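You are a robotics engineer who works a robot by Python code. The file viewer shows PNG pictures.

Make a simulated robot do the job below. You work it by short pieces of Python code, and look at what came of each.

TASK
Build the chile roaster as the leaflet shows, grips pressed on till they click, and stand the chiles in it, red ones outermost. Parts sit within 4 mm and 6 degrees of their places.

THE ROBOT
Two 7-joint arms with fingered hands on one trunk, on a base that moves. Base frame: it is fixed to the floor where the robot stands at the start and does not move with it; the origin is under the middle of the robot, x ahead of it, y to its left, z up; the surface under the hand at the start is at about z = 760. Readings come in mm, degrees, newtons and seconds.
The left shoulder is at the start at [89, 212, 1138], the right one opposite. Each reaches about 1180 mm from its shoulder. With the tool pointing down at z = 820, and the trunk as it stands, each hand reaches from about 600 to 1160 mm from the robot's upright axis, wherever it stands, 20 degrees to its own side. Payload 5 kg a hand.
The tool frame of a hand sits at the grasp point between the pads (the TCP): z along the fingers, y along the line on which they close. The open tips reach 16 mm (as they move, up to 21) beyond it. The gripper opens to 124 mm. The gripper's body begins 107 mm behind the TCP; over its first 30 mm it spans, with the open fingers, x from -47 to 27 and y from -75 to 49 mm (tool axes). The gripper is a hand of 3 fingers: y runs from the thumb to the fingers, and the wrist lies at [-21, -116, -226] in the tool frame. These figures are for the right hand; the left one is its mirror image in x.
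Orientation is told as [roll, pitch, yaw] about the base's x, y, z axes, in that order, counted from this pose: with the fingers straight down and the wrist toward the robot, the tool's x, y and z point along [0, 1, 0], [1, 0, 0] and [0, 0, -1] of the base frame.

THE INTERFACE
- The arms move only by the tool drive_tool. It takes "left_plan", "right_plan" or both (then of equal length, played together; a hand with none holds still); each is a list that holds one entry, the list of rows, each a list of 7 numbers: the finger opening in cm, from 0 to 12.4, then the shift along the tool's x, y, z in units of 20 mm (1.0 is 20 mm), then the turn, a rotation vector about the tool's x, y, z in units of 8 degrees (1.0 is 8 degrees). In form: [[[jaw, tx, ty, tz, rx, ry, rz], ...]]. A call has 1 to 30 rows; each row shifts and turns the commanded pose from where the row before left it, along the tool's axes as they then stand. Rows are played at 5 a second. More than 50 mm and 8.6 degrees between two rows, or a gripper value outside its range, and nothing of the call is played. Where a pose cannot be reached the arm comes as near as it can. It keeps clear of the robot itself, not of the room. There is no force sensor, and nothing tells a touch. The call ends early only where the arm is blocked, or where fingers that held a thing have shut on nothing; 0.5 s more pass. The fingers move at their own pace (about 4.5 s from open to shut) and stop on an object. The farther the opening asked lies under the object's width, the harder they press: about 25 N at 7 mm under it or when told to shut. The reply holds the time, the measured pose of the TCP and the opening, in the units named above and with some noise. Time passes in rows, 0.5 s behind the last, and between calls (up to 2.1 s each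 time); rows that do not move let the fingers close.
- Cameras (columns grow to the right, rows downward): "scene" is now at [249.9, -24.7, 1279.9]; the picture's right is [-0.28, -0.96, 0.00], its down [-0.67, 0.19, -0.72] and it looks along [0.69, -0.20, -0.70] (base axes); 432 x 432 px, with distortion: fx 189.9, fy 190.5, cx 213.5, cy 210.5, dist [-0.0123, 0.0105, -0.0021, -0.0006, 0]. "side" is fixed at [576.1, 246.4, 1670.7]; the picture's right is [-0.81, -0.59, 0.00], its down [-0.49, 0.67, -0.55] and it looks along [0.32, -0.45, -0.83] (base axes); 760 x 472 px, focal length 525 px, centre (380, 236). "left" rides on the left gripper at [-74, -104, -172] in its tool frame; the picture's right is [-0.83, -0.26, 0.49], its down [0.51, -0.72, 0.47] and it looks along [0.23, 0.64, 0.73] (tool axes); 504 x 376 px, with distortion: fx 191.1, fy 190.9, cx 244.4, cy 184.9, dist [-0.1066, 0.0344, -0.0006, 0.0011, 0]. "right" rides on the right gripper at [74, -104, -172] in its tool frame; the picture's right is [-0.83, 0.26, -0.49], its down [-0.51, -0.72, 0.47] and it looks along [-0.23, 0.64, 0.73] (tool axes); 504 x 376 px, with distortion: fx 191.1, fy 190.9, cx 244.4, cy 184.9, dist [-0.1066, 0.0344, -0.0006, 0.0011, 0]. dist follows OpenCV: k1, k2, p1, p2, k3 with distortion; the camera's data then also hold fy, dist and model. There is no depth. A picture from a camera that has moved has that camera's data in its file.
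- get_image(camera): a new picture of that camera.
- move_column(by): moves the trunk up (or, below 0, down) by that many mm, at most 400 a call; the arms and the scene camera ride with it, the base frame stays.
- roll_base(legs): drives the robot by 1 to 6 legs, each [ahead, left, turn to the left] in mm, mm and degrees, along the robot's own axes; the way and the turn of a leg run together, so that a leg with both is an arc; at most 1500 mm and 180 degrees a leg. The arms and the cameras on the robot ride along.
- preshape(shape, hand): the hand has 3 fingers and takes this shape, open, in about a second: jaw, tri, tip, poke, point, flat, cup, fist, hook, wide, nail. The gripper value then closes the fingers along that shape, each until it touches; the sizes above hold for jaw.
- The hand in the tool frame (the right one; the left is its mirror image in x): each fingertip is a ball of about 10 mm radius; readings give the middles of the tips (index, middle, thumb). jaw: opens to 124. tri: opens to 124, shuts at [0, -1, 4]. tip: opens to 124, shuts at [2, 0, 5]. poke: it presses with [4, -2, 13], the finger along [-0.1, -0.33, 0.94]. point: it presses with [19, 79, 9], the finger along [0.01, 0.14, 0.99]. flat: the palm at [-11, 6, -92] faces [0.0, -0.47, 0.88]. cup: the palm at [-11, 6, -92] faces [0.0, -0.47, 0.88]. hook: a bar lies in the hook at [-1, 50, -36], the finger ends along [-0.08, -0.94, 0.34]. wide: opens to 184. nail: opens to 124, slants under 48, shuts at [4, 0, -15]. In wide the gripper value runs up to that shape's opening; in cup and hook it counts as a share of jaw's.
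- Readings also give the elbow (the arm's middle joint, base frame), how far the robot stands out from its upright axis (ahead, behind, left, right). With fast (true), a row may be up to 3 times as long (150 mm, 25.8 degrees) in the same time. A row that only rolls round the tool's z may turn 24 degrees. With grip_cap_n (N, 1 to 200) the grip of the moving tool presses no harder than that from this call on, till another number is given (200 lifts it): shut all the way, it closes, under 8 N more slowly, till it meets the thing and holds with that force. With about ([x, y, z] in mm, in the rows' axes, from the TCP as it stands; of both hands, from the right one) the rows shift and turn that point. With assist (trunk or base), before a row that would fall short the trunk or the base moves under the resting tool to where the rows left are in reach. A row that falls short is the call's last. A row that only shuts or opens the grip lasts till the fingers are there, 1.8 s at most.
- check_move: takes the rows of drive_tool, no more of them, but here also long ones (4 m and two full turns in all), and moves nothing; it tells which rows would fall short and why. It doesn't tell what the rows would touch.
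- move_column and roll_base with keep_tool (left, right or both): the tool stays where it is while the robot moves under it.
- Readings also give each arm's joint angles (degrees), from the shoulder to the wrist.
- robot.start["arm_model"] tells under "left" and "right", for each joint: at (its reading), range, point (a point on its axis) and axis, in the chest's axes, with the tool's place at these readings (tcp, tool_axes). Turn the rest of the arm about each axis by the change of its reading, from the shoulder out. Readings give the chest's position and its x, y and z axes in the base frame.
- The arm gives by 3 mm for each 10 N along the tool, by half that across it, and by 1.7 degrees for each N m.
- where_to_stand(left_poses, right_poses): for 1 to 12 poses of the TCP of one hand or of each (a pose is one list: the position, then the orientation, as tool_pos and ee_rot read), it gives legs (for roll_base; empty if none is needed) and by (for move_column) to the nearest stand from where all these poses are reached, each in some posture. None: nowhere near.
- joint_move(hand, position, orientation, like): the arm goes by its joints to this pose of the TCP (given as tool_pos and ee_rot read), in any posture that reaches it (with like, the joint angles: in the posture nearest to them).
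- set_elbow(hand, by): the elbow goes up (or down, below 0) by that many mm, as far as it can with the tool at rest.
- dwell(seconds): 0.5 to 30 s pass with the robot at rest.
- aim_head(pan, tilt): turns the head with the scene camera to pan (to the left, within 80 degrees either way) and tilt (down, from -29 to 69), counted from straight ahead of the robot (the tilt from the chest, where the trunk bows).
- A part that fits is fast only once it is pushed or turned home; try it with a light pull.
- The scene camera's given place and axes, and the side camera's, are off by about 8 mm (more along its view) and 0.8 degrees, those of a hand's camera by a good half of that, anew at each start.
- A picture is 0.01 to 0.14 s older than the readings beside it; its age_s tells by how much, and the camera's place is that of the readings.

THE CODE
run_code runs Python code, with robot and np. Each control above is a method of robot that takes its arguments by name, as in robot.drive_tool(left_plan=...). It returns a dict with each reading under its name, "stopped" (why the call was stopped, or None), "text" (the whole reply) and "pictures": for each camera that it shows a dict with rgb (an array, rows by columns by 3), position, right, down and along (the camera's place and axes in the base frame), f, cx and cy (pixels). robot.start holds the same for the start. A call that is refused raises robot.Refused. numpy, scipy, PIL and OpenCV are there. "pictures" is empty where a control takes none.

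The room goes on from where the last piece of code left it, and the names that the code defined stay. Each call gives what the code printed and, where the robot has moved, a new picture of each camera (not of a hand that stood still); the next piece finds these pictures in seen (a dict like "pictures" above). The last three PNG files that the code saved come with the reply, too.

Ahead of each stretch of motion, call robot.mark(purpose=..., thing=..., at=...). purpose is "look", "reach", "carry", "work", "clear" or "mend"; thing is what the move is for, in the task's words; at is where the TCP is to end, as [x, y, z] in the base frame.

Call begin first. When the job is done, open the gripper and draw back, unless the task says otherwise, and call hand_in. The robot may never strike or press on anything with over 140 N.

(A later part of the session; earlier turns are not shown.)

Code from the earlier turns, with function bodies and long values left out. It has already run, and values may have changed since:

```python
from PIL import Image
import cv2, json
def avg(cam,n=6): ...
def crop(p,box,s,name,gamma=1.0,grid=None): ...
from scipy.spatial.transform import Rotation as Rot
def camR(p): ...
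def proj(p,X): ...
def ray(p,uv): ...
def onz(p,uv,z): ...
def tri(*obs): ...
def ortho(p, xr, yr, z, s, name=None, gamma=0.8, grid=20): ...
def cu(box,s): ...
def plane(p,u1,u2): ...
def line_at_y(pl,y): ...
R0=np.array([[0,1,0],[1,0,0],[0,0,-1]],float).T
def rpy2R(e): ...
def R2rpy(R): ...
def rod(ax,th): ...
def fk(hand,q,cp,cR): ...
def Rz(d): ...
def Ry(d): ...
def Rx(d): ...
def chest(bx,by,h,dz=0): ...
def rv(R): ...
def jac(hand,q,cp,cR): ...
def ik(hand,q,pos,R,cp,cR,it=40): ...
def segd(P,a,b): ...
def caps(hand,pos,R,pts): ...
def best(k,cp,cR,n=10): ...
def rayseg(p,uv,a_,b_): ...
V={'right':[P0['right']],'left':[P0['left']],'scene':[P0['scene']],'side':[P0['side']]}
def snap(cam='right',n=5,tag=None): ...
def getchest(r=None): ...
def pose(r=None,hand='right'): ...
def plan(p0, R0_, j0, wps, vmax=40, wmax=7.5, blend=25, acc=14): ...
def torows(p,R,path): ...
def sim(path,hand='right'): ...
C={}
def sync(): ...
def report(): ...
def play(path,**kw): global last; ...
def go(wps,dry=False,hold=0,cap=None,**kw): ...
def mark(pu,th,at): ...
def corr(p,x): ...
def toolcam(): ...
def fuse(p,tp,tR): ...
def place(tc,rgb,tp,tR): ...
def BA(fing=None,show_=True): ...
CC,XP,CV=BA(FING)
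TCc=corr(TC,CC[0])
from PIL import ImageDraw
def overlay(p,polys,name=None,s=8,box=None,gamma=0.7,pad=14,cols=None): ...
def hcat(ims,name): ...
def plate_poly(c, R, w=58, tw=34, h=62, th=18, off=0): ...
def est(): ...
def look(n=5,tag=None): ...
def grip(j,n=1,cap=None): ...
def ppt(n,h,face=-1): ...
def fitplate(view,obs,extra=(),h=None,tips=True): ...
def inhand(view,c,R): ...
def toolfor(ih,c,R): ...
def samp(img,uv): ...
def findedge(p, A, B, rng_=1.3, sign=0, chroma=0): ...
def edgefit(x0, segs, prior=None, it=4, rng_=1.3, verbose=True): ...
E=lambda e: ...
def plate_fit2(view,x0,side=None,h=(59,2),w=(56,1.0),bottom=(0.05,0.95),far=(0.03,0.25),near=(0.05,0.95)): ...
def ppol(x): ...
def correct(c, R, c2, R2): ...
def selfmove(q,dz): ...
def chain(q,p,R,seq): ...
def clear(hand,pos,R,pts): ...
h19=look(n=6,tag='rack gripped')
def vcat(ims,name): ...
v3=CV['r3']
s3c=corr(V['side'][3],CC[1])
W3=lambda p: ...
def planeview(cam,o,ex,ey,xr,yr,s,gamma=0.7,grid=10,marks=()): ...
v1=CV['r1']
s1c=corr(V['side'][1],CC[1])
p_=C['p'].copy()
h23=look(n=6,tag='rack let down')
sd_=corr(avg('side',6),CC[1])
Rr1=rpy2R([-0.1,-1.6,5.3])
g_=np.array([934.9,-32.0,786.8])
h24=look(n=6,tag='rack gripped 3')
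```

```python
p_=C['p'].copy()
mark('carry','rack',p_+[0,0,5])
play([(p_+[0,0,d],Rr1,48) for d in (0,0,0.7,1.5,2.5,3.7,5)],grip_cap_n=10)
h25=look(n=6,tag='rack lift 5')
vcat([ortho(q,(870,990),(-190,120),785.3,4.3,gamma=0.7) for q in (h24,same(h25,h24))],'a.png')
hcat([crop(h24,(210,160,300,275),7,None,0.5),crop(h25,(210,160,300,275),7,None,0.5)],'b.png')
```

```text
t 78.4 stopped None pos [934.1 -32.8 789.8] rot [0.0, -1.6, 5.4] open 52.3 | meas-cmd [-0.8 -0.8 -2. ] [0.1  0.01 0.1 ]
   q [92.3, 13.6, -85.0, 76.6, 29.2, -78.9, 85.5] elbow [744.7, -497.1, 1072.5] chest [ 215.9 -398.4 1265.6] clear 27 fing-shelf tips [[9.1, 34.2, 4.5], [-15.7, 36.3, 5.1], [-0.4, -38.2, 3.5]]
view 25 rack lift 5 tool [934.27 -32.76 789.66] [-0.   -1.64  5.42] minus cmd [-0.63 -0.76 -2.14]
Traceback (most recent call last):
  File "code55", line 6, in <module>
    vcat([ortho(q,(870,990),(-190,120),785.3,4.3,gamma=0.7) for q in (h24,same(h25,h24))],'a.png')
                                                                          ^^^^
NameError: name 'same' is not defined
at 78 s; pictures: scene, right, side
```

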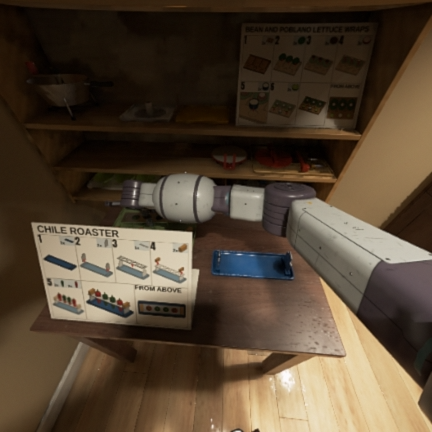

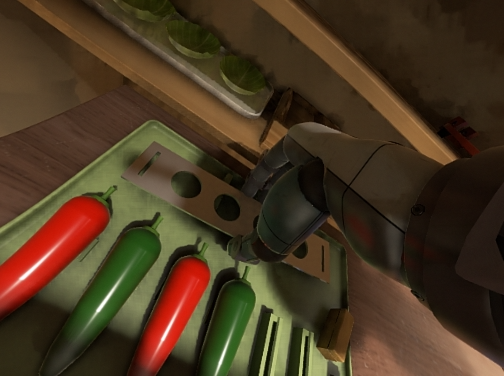

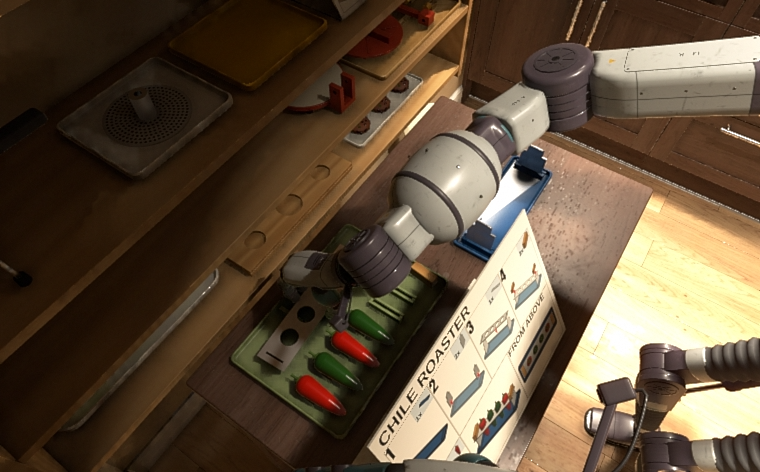

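```python
def same(h,ref): return place(TCc,h['rgb'],ref['tp'],ref['tR'])
vcat([ortho(q,(870,990),(-190,120),785.3,4.3,gamma=0.7) for q in (h24,same(h25,h24))],'a.png')
hcat([crop(h24,(210,160,300,275),7,None,0.5),crop(h25,(210,160,300,275),7,None,0.5)],'b.png')
RL,RW,RS,SL,SW,HD=271.0,58.0,244.8,37.0,4.4,33.2; HY=[78.3,26.1,-26.1,-78.3]
def rack_segs(cam,c,R,which='hand'):
    W=lambda a,b,z=0:c+R@[a,b,z]; s=[]
    if which=='hand':
        s+=[(cam,W(RW/2,RL/2-4),W(RW/2,28),5,0.25,0,0),(cam,W(RW/2,-115),W(RW/2,-RL/2+3),1,0.25,0,0),
            (cam,W(-RW/2+4,RL/2),W(RW/2-4,RL/2),3,0.25,0,0),(cam,W(-RW/2+4,-RL/2),W(RW/2-4,-RL/2),3,0.25,0,0)]
        for y in (RS/2,-RS/2):
            s+=[(cam,W(-15,y+SW/2),W(15,y+SW/2),2,0.3,-1,0),(cam,W(-15,y-SW/2),W(15,y-SW/2),2,0.3,1,0)]
        for y,angs in ((HY[0],range(100,280,30)),(HY[1],range(70,250,30)),(HY[3],range(190,230,20))):
            for a_ in angs:
                u=np.array([np.cos(np.radians(a_)),np.sin(np.radians(a_))]); t=np.array([-u[1],u[0]]); m=np.array([0,y])+u*(HD/2-0.05)
                s.append((cam,W(*(m-2.5*t)),W(*(m+2.5*t)),1,0.25,0,0))
    return s
def rack_poly(c,R):
    W=lambda P:np.c_[np.array(P,float),np.zeros(len(P))]@R.T+c; rect=lambda a,b,y:[(-a,y-b),(a,y-b),(a,y+b),(-a,y+b),(-a,y-b)]
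    th=np.linspace(0,2*np.pi,25)
    return [W(rect(RW/2,RL/2,0)),W(rect(SL/2,SW/2,RS/2)),W(rect(SL/2,SW/2,-RS/2))]+[W(np.c_[HD/2*np.cos(th),y+HD/2*np.sin(th)]) for y in HY]
def rackfit(h,x0,**kw):
    x=edgefit(x0,lambda x:rack_segs(h,x[:3],E(x[3:6])),**kw); ih=inhand(h,x[:3],E(x[3:6]))
    print('rack',x,'in tool',ih[0],rv(R0@ih[1]),'slots',x[:3]+E(x[3:6])@[0,RS/2,0],x[:3]-E(x[3:6])@[0,RS/2,0]); return x
x24=rackfit(h24,[932.8,-32,786,0,0,5.5]); x25=rackfit(h25,x24+[0,0,4.5,0,0,0],rng_=2)
x19=rackfit(h19,[938,-32,786,0,0,1.2],verbose=False)
overlay(h25,rack_poly(x25[:3],E(x25[3:6])),'c.png',s=6,pad=6)
```

```text
fit [932.76 -31.81 785.03  -0.25  -0.9    5.44] 
 sd [0.16 0.13 0.23 0.14 0.37 0.13]
 res {0: [0.0, 0.0, 0.8, 0.5, 0.5], 1: [-0.3], 2: [-0.2, 0.2, -1.0], 3: [-1.6, 1.2, 1.6], 4: [-0.2, 0.2], 5: [0.1], 6: [-1.3, -0.7], 7: [-0.0, 0.3], 8: [-0.5], 9: [-0.1], 10: [-0.0], 11: [-0.0], 12: [-0.4], 13: [-2.0], 14: [-1.2], 15: [-1.6], 16: [-0.4], 17: [0.4], 18: [0.0], 19: [-0.8], 20: [0.1], 21: [0.1]} []
rack [932.76 -31.81 785.03  -0.25  -0.9    5.44] in tool [ 0.73 -1.16 -0.28] [-0.23  0.74  0.01] slots [921.15  90.04 784.5 ] [ 944.36 -153.66  785.56]
fit [932.38 -32.12 789.2   -0.75  -1.44   5.29] 
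 sd [0.16 0.13 0.21 0.13 0.38 0.12]
 res {0: [0.0, 0.0, 0.4, 0.4, 0.4], 1: [0.7], 2: [0.0, 0.0, -0.4], 3: [-0.8, 0.5, 2.1], 4: [0.0, -0.0], 5: [0.0, -0.7], 6: [-1.3, -0.6], 7: [0.4, 0.7], 8: [-1.2], 9: [0.1], 10: [0.1], 11: [0.1], 12: [-0.3], 13: [-1.6], 14: [-0.8], 15: [-1.6], 16: [-0.3], 17: [0.5], 18: [0.1], 19: [-0.7], 20: [0.0], 21: [-0.8]} []
rack [932.38 -32.12 789.2   -0.75  -1.44   5.29] in tool [ 0.82 -1.83  0.41] [-0.76  0.2  -0.13] slots [921.13  89.75 787.59] [ 943.62 -153.99  790.82]
rack [937.13 -31.26 786.2   -0.37  -0.96   0.88] in tool [ 2.76 -1.82  1.48] [-0.47 -0.86 -0.57] slots [935.26  91.12 785.42] [ 939.   -153.64  786.98]
at 78 s; pictures: a.png, b.png, c.png
```

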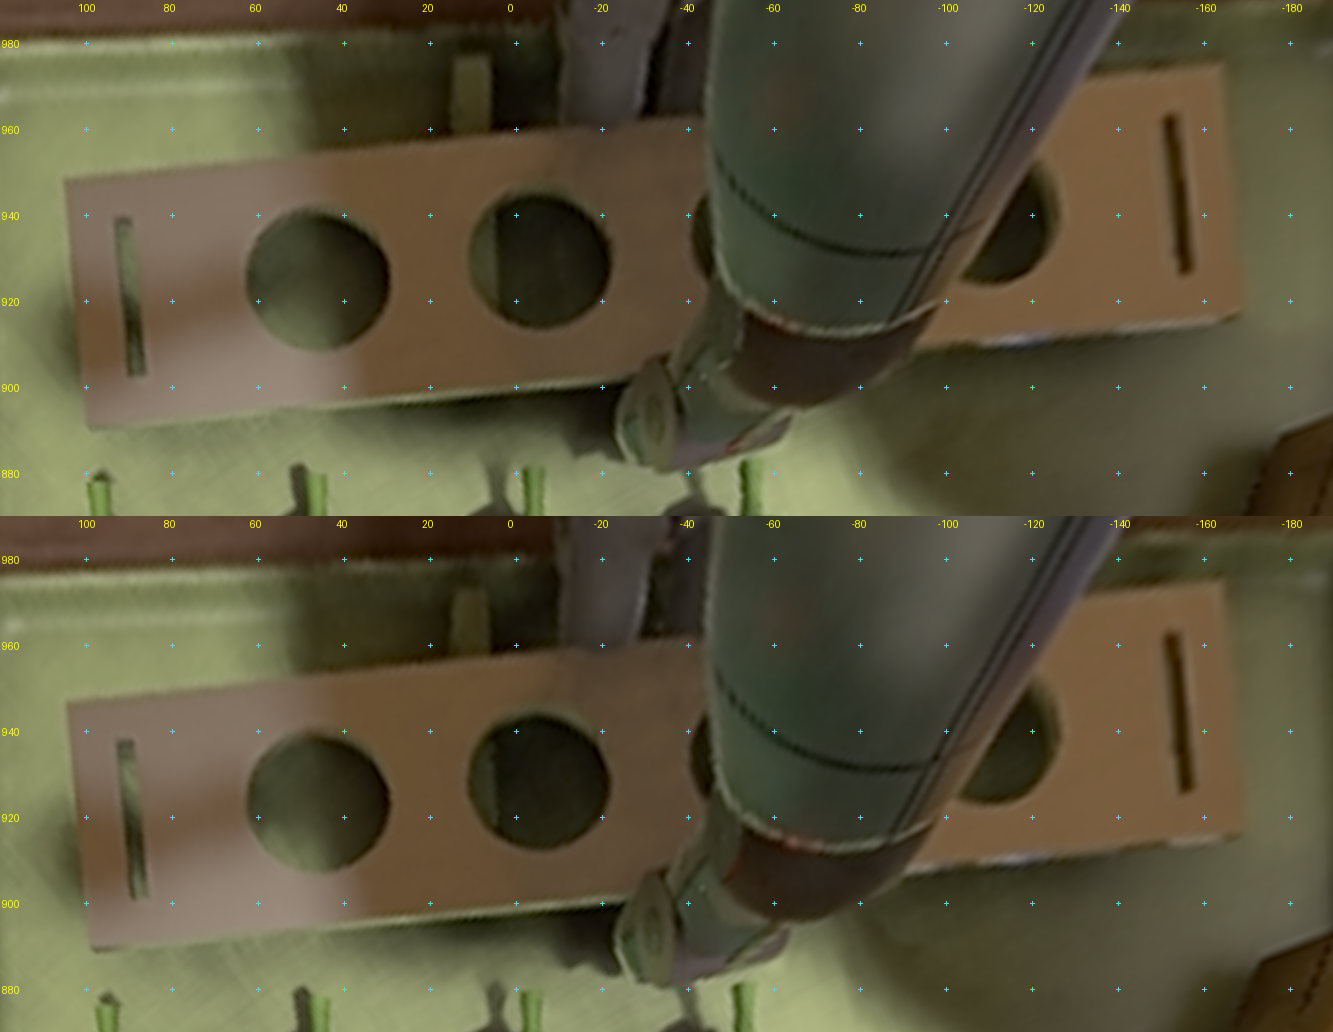

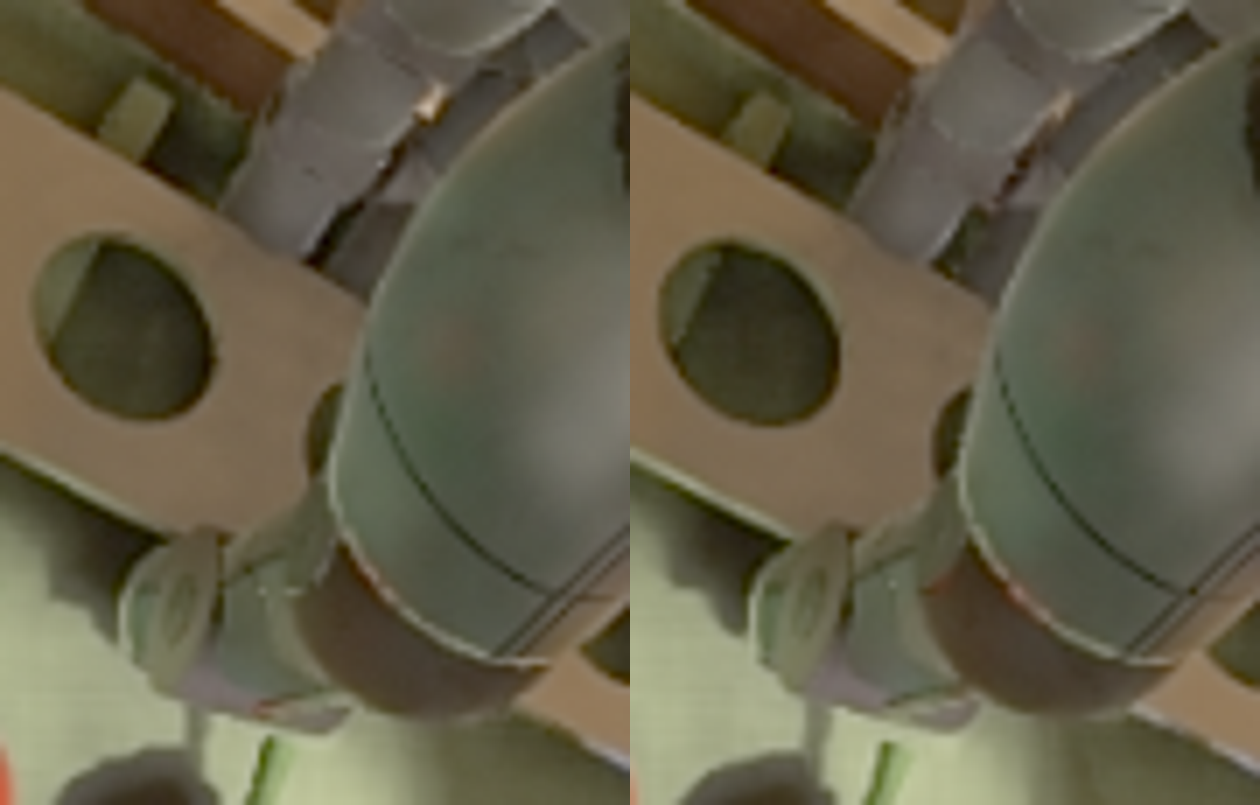

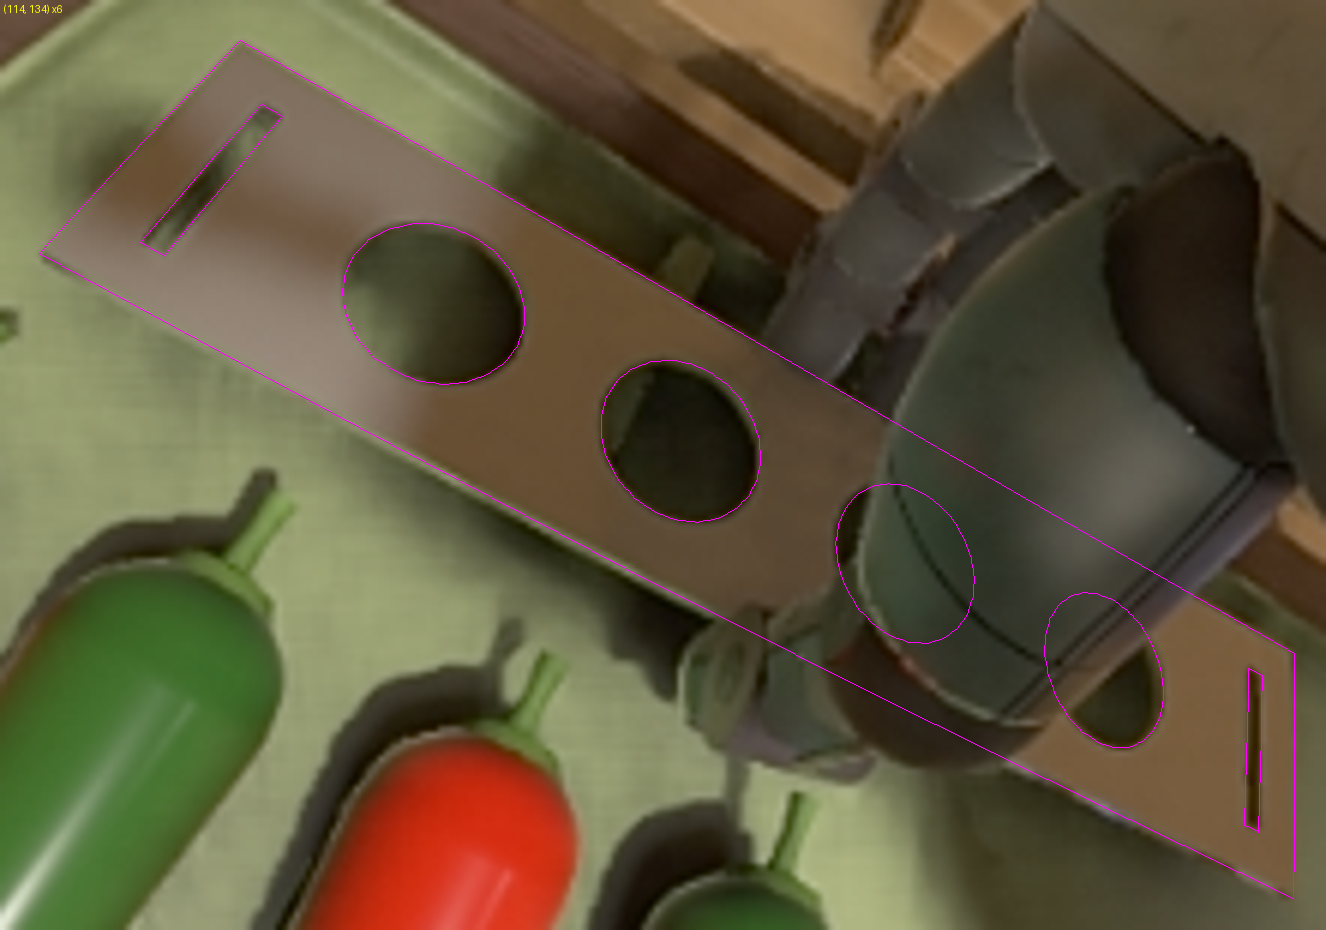

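```python
p_=C['p'].copy()
mark('carry','rack',p_+[0,0,12])
go([(p_+[0,0,12],Rr1,48)],vmax=2.2,acc=1.2)
h26=look(n=6,tag='rack lift 17')
def guess(hprev,xprev,h):
    ih=inhand(hprev,xprev[:3],E(xprev[3:6])); return np.r_[h['tp']+h['tR']@ih[0],Rot.from_matrix(h['tR']@ih[1]).as_euler('xyz',degrees=True)]
x26=rackfit(h26,guess(h25,x25,h26),rng_=2,verbose=False)
overlay(h26,rack_poly(x26[:3],E(x26[3:6])),'c.png',s=6,pad=6)
```

```text
t 80.4 stopped None pos [935.8 -32.6 802.4] rot [0.0, -1.6, 5.4] open 52.3 | meas-cmd [ 0.9 -0.6 -1.4] [0.1  0.01 0.1 ]
   q [92.8, 13.9, -84.3, 77.5, 29.7, -79.9, 85.0] elbow [744.1, -500.0, 1075.5] chest [ 215.8 -398.5 1265.6] clear 26 fing-shelf tips [[9.1, 34.2, 4.5], [-15.7, 36.3, 5.1], [-0.4, -38.2, 3.5]]
view 26 rack lift 17 tool [934.83 -32.65 802.27] [-0.01 -1.64  5.44] minus cmd [-0.07 -0.65 -1.53]
rack [932.91 -32.01 801.91  -0.75  -1.56   5.37] in tool [ 0.83 -1.87  0.31] [-0.74  0.08 -0.07] slots [921.49  89.85 800.31] [ 944.32 -153.86  803.51]
at 80 s; pictures: scene, right, side, c.png
```

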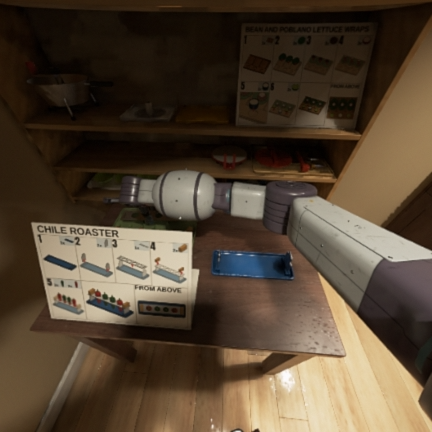

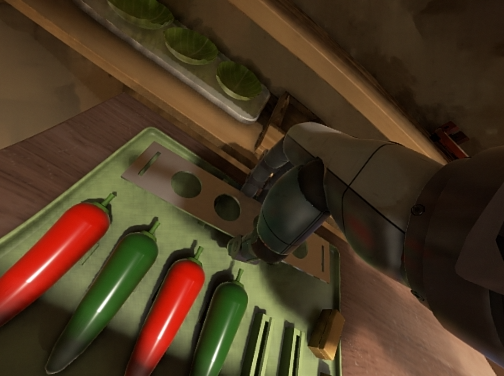

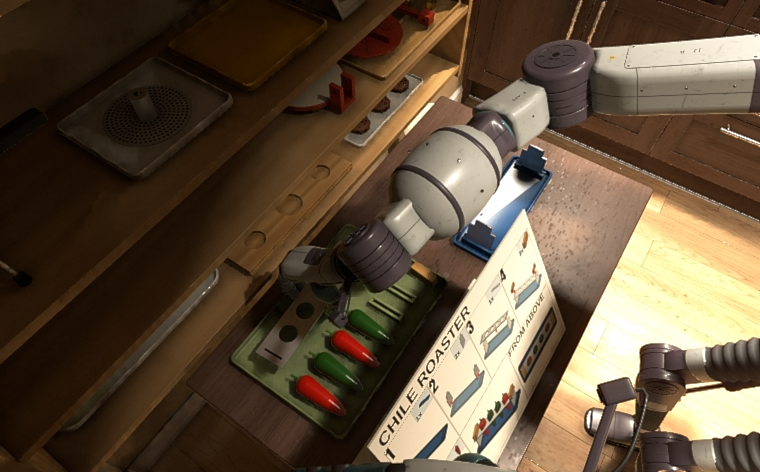

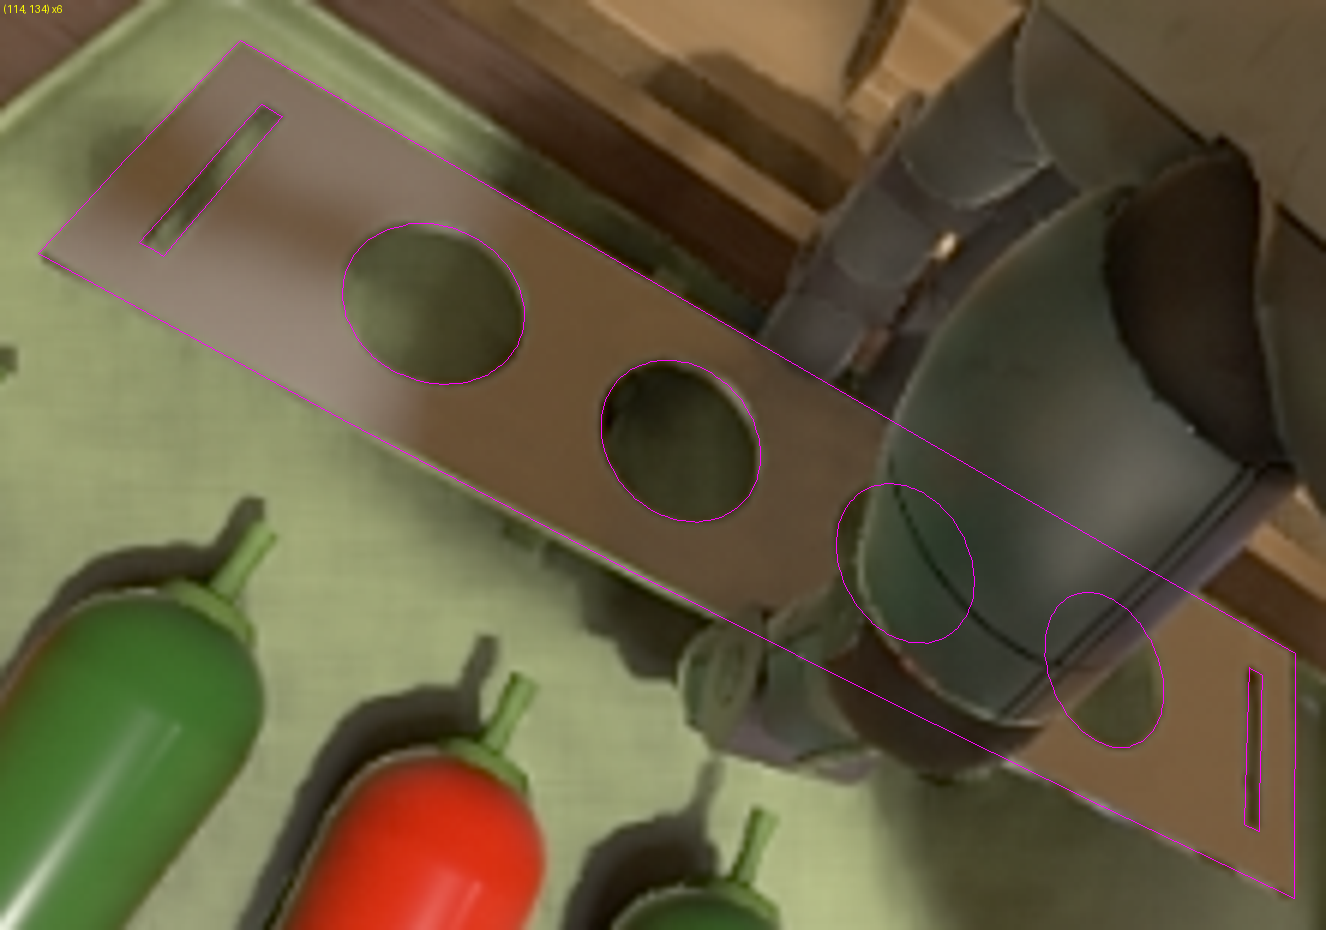

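```python
Rr2=rpy2R([-1.3,-1.0,2.0])
w=[([938,-90,818],rpy2R([-0.3,-1.4,3]),48),([932,-385,825],Rr2,48),([865,-457,864],Rr2,48),([818,-459,866],Rr2,48)]
path=plan(C['p'],C['R'],48,w,vmax=27,acc=4.5,blend=45); cl=sim(path); txt=robot.check_move(right_plan=[torows(C['p'],C['R'],path)])['text']; print(txt)
assert cl>15 and 'every row' in txt
mark('carry','rack',w[-1][0])
play(path)
h27=look(n=8,tag='rack behind tabs'); sd27=corr(avg('side',8),CC[1])
x27=rackfit(h27,guess(h26,x26,h27),rng_=1.5,verbose=False)
hcat([ortho(h27,(720,860),(-360,-315),846,8,gamma=0.7,grid=10),ortho(h27,(720,860),(-605,-560),846,8,gamma=0.7,grid=10)],'a.png')
crop(h27,(90,130,370,376),5,'b.png',0.7,20)
```

```text
sim rows 25 clear 25 fing-shelf margin 11 err 0.2 q [ 87.  68. -83. 133.  30. -83.  90.] elbow [ 649. -915. 1157.]
every row is in reach
right fingertips at the last pose, as now bent (base frame): [[853.0, -449.0, 861.0], [855.0, -474.0, 861.0], [781.0, -461.0, 861.0]]
t 85.9 stopped None pos [ 818.6 -459.7  865.5] rot [-1.0, -0.8, 2.1] open 52.3 | meas-cmd [ 0.6 -0.7 -0.5] [0.29 0.21 0.1 ]
   q [87.0, 67.7, -82.9, 132.6, 30.6, -82.5, 89.9] elbow [648.5, -915.3, 1158.6] chest [ 215.9 -398.6 1265.3] clear 77 cam-leaf tips [[9.1, 34.2, 4.5], [-15.7, 36.3, 5.1], [-0.4, -38.2, 3.5]]
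view 27 rack behind tabs tool [ 818.47 -459.48  865.14] [-1.03 -0.78  2.09] minus cmd [ 0.47 -0.48 -0.86]
rack [ 816.52 -458.7   864.76   -1.87   -0.59    1.94] in tool [ 0.85 -1.93  0.34] [-0.84  0.19 -0.15] slots [ 812.41 -336.44  860.77] [ 820.62 -580.97  868.75]
at 86 s; pictures: scene, right, side, a.png, b.png
```

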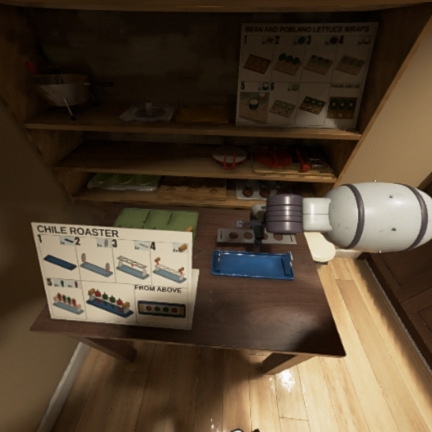

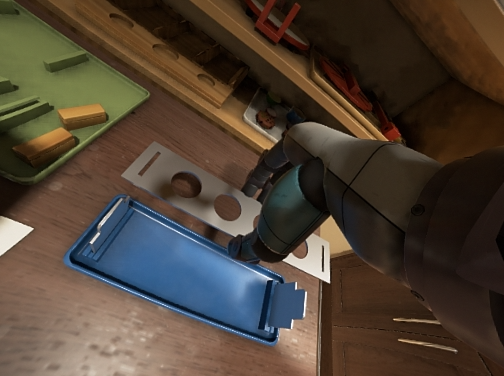

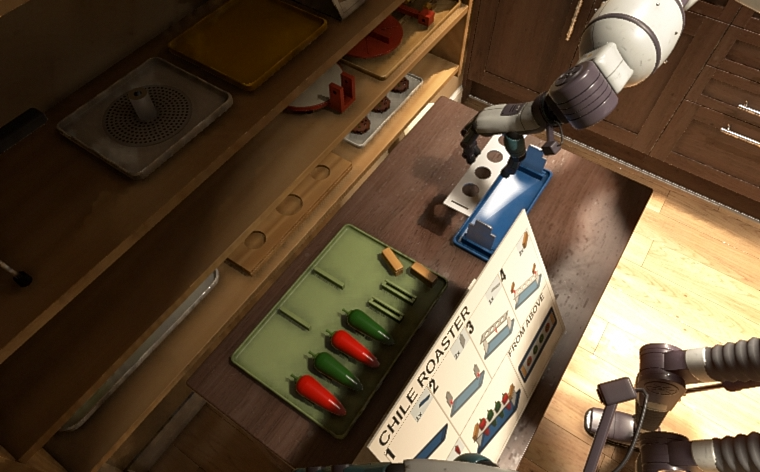

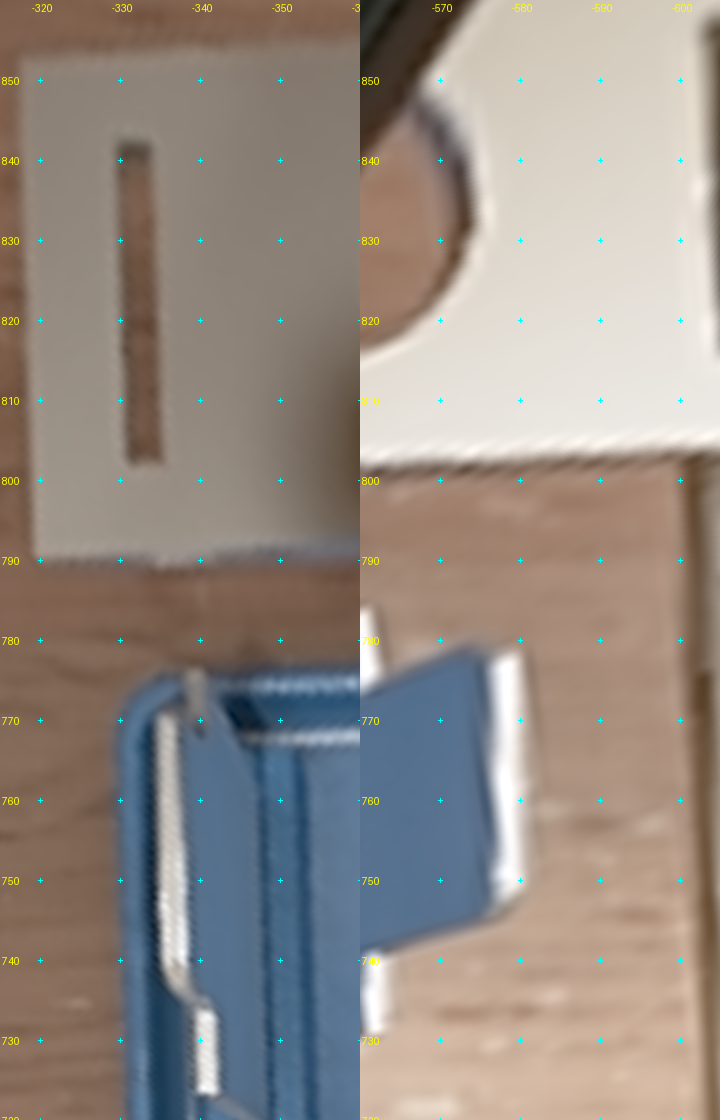

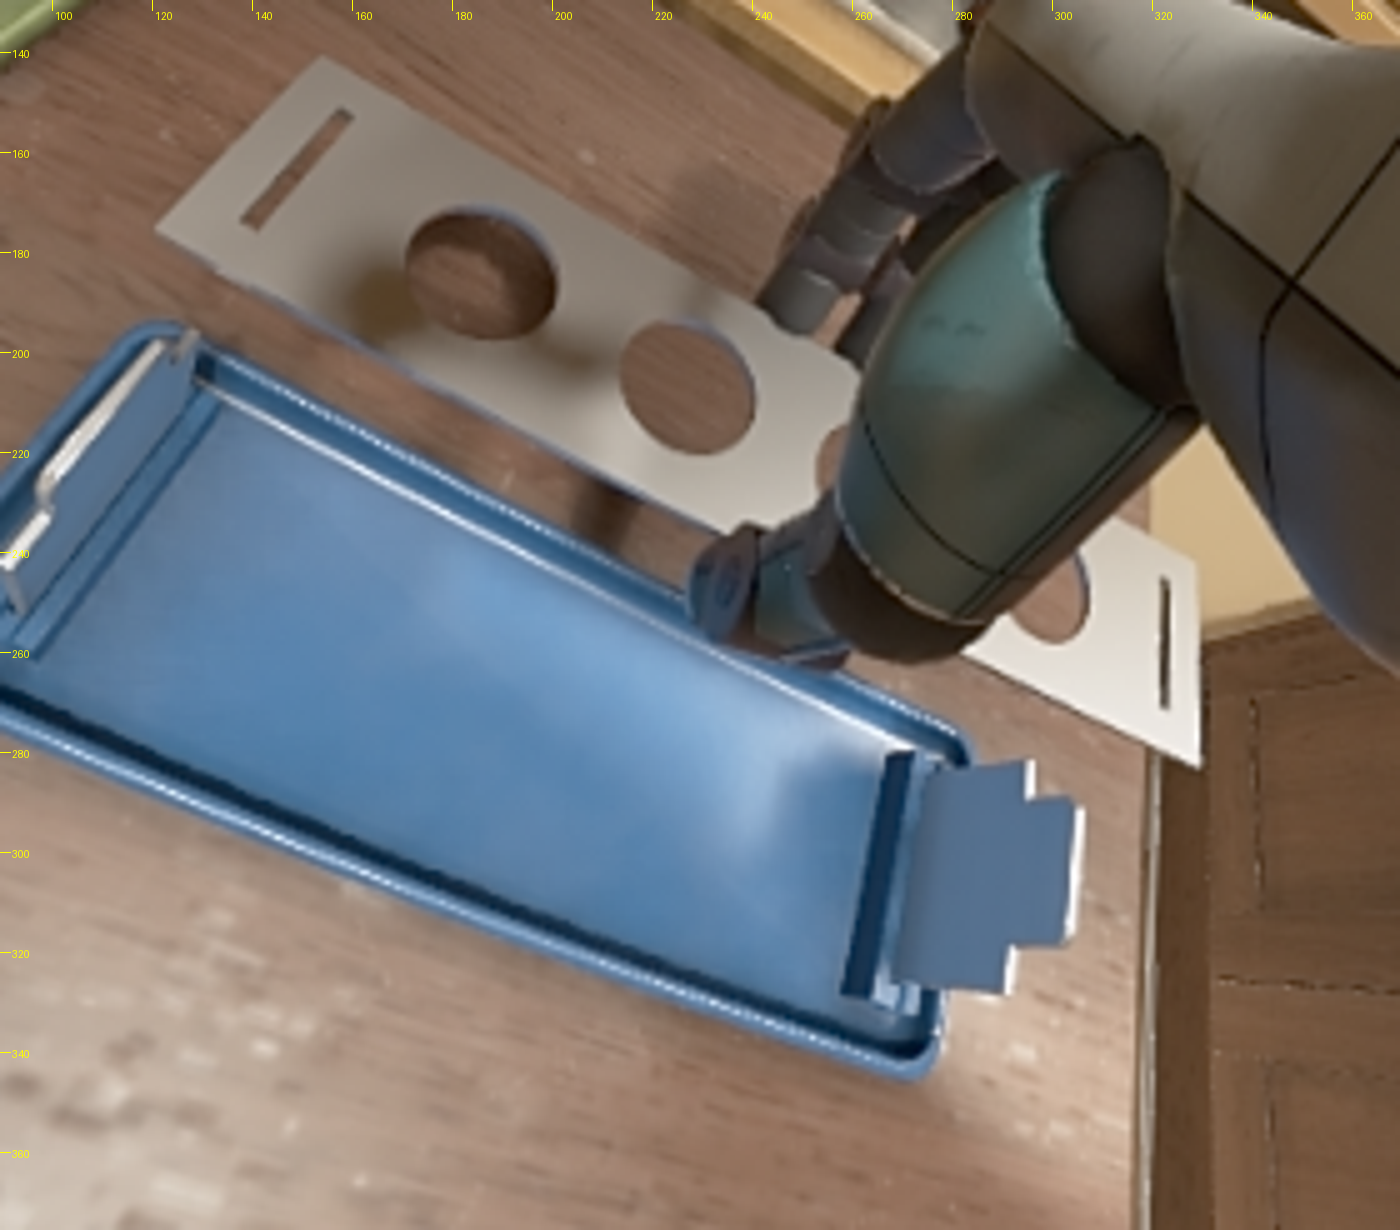

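```python
print(h27['position'])
hcat([ortho(h27,(715,800),(-352,-322),z,11,gamma=0.9,grid=5) for z in (783.5,828,846)]+[ortho(sd27,(715,800),(-352,-322),846,11,gamma=0.9,grid=5)],'a.png')
hcat([ortho(h27,(720,805),(-595,-565),z,11,gamma=0.9,grid=5) for z in (783.5,828,846)]+[ortho(sd27,(720,805),(-595,-565),846,11,gamma=0.9,grid=5)],'b.png')
```

```text
[ 697.73 -386.77 1042.58]
at 86 s; pictures: a.png, b.png
```

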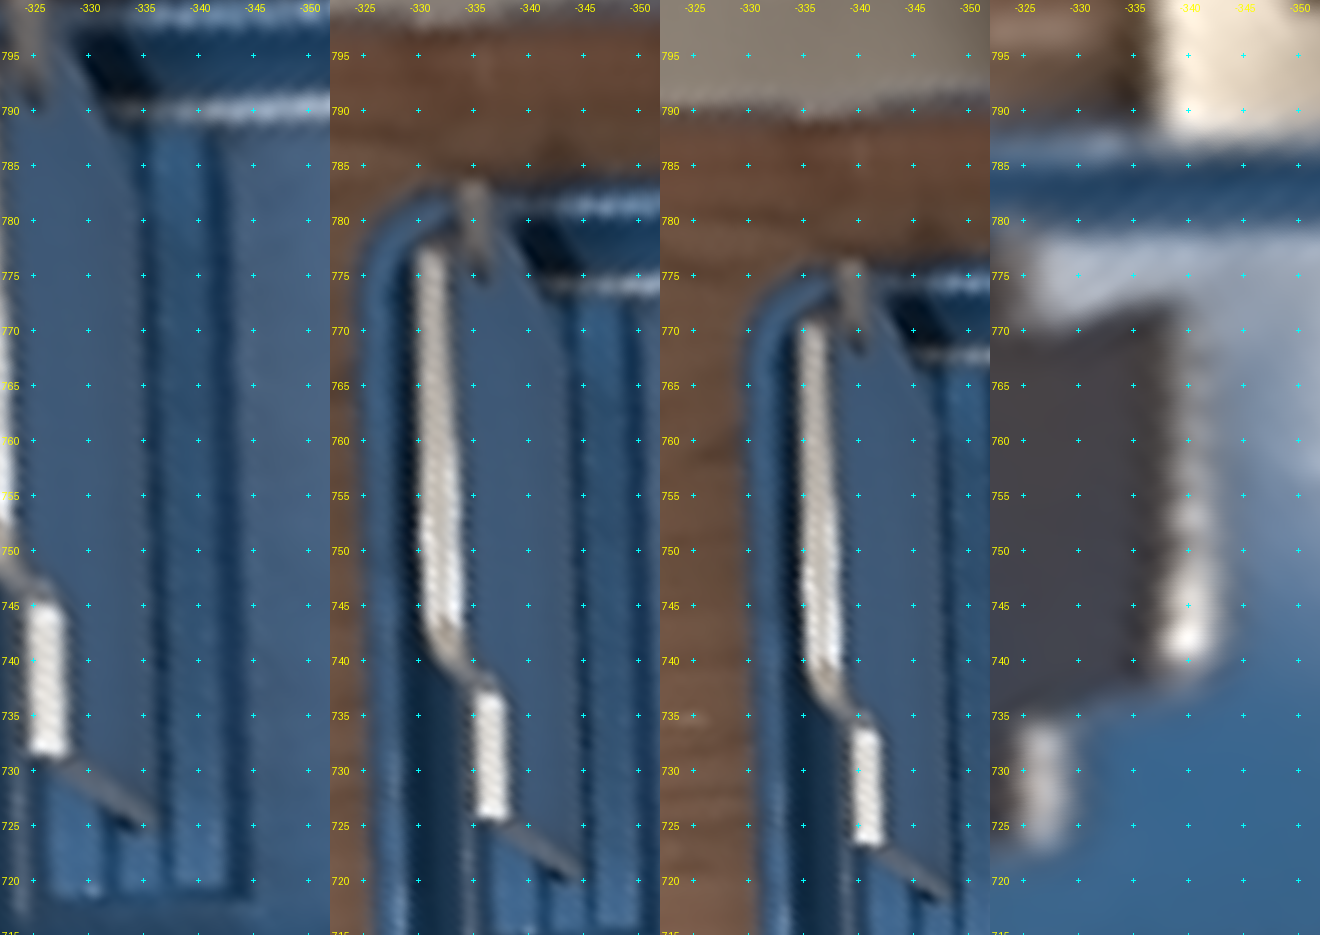

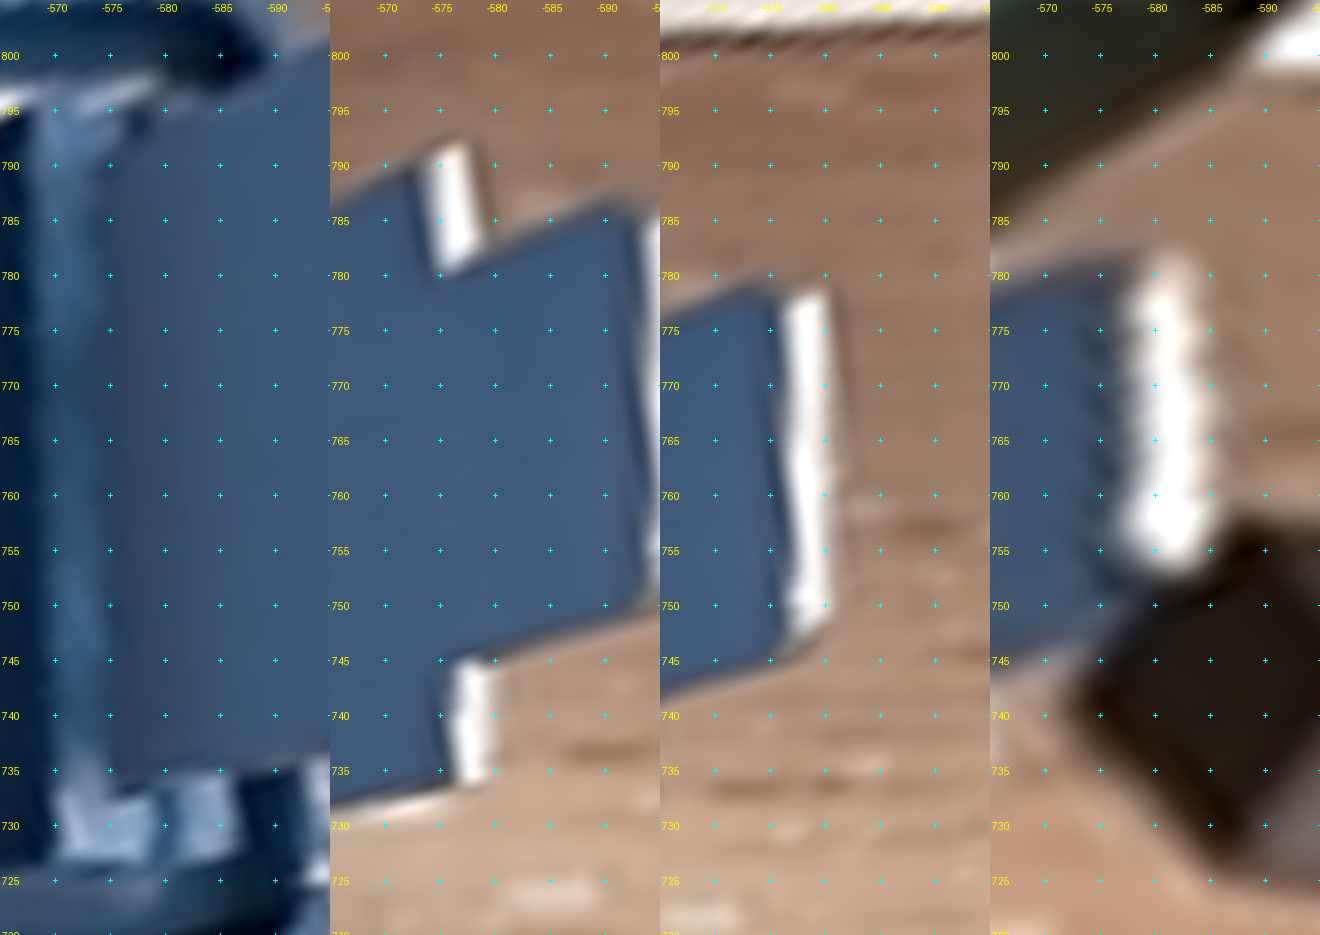

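```python
d=np.array([754.6-812.4,-0.1,853.2-860.8]); p_=C['p'].copy()
w=[(p_+[d[0]+8,d[1],-3],Rr2,48),(p_+d,Rr2,48)]
path=plan(C['p'],C['R'],48,w,vmax=14,acc=4,blend=8); sim(path)
mark('carry','rack',p_+d)
play(path)
h28=look(n=8,tag='rack above left tab'); sd28=corr(avg('side',8),CC[1])
x28=rackfit(h28,guess(h27,x27,h28),rng_=1.0,verbose=False)
def slots(x): return x[:3]+E(x[3:6])@[0,RS/2,0],x[:3]-E(x[3:6])@[0,RS/2,0]
sl,sr=slots(x28)
hcat([ortho(h28,(715,800),(-352,-322),z,11,gamma=0.9,grid=5) for z in (783.5,847,sl[2])]+[ortho(sd28,(715,800),(-352,-322),sl[2],11,gamma=0.9,grid=5)],'a.png')
crop(h28,(100,130,200,230),11,'b.png',0.8,10)
hcat([ortho(h28,(700,805),(-600,-555),z,9,gamma=0.9,grid=5) for z in (783.5,828,sr[2])],'c.png')
```

```text
sim rows 8 clear 71 cam-leaf margin 5 err 0.2 q [ 84.  68. -85. 139.  26. -87.  95.] elbow [ 643. -918. 1148.]
t 87.8 stopped None pos [ 760.2 -459.1  858.3] rot [-1.0, -0.8, 2.1] open 51.7 | meas-cmd [-0.  -0.  -0.1] [0.29 0.21 0.1 ]
   q [84.5, 67.9, -84.9, 139.2, 26.5, -86.9, 95.0] elbow [642.9, -918.8, 1151.2] chest [ 215.7 -398.7 1265.7] clear 74 cam-leaf tips [[7.6, 34.8, 4.9], [-15.1, 36.0, 5.9], [-0.4, -38.2, 3.5]]
view 28 rack above left tab tool [ 760.   -459.09  858.4 ] [-1.03 -0.8   2.18] minus cmd [-0.2   0.01  0.  ]
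rack [ 758.1  -458.46  857.98   -0.12   -0.12    1.98] in tool [ 0.7  -1.88  0.38] [ 0.91  0.68 -0.2 ] slots [ 753.87 -336.14  857.72] [ 762.33 -580.79  858.24]
at 88 s; pictures: scene, right, side, a.png, b.png, c.png
```

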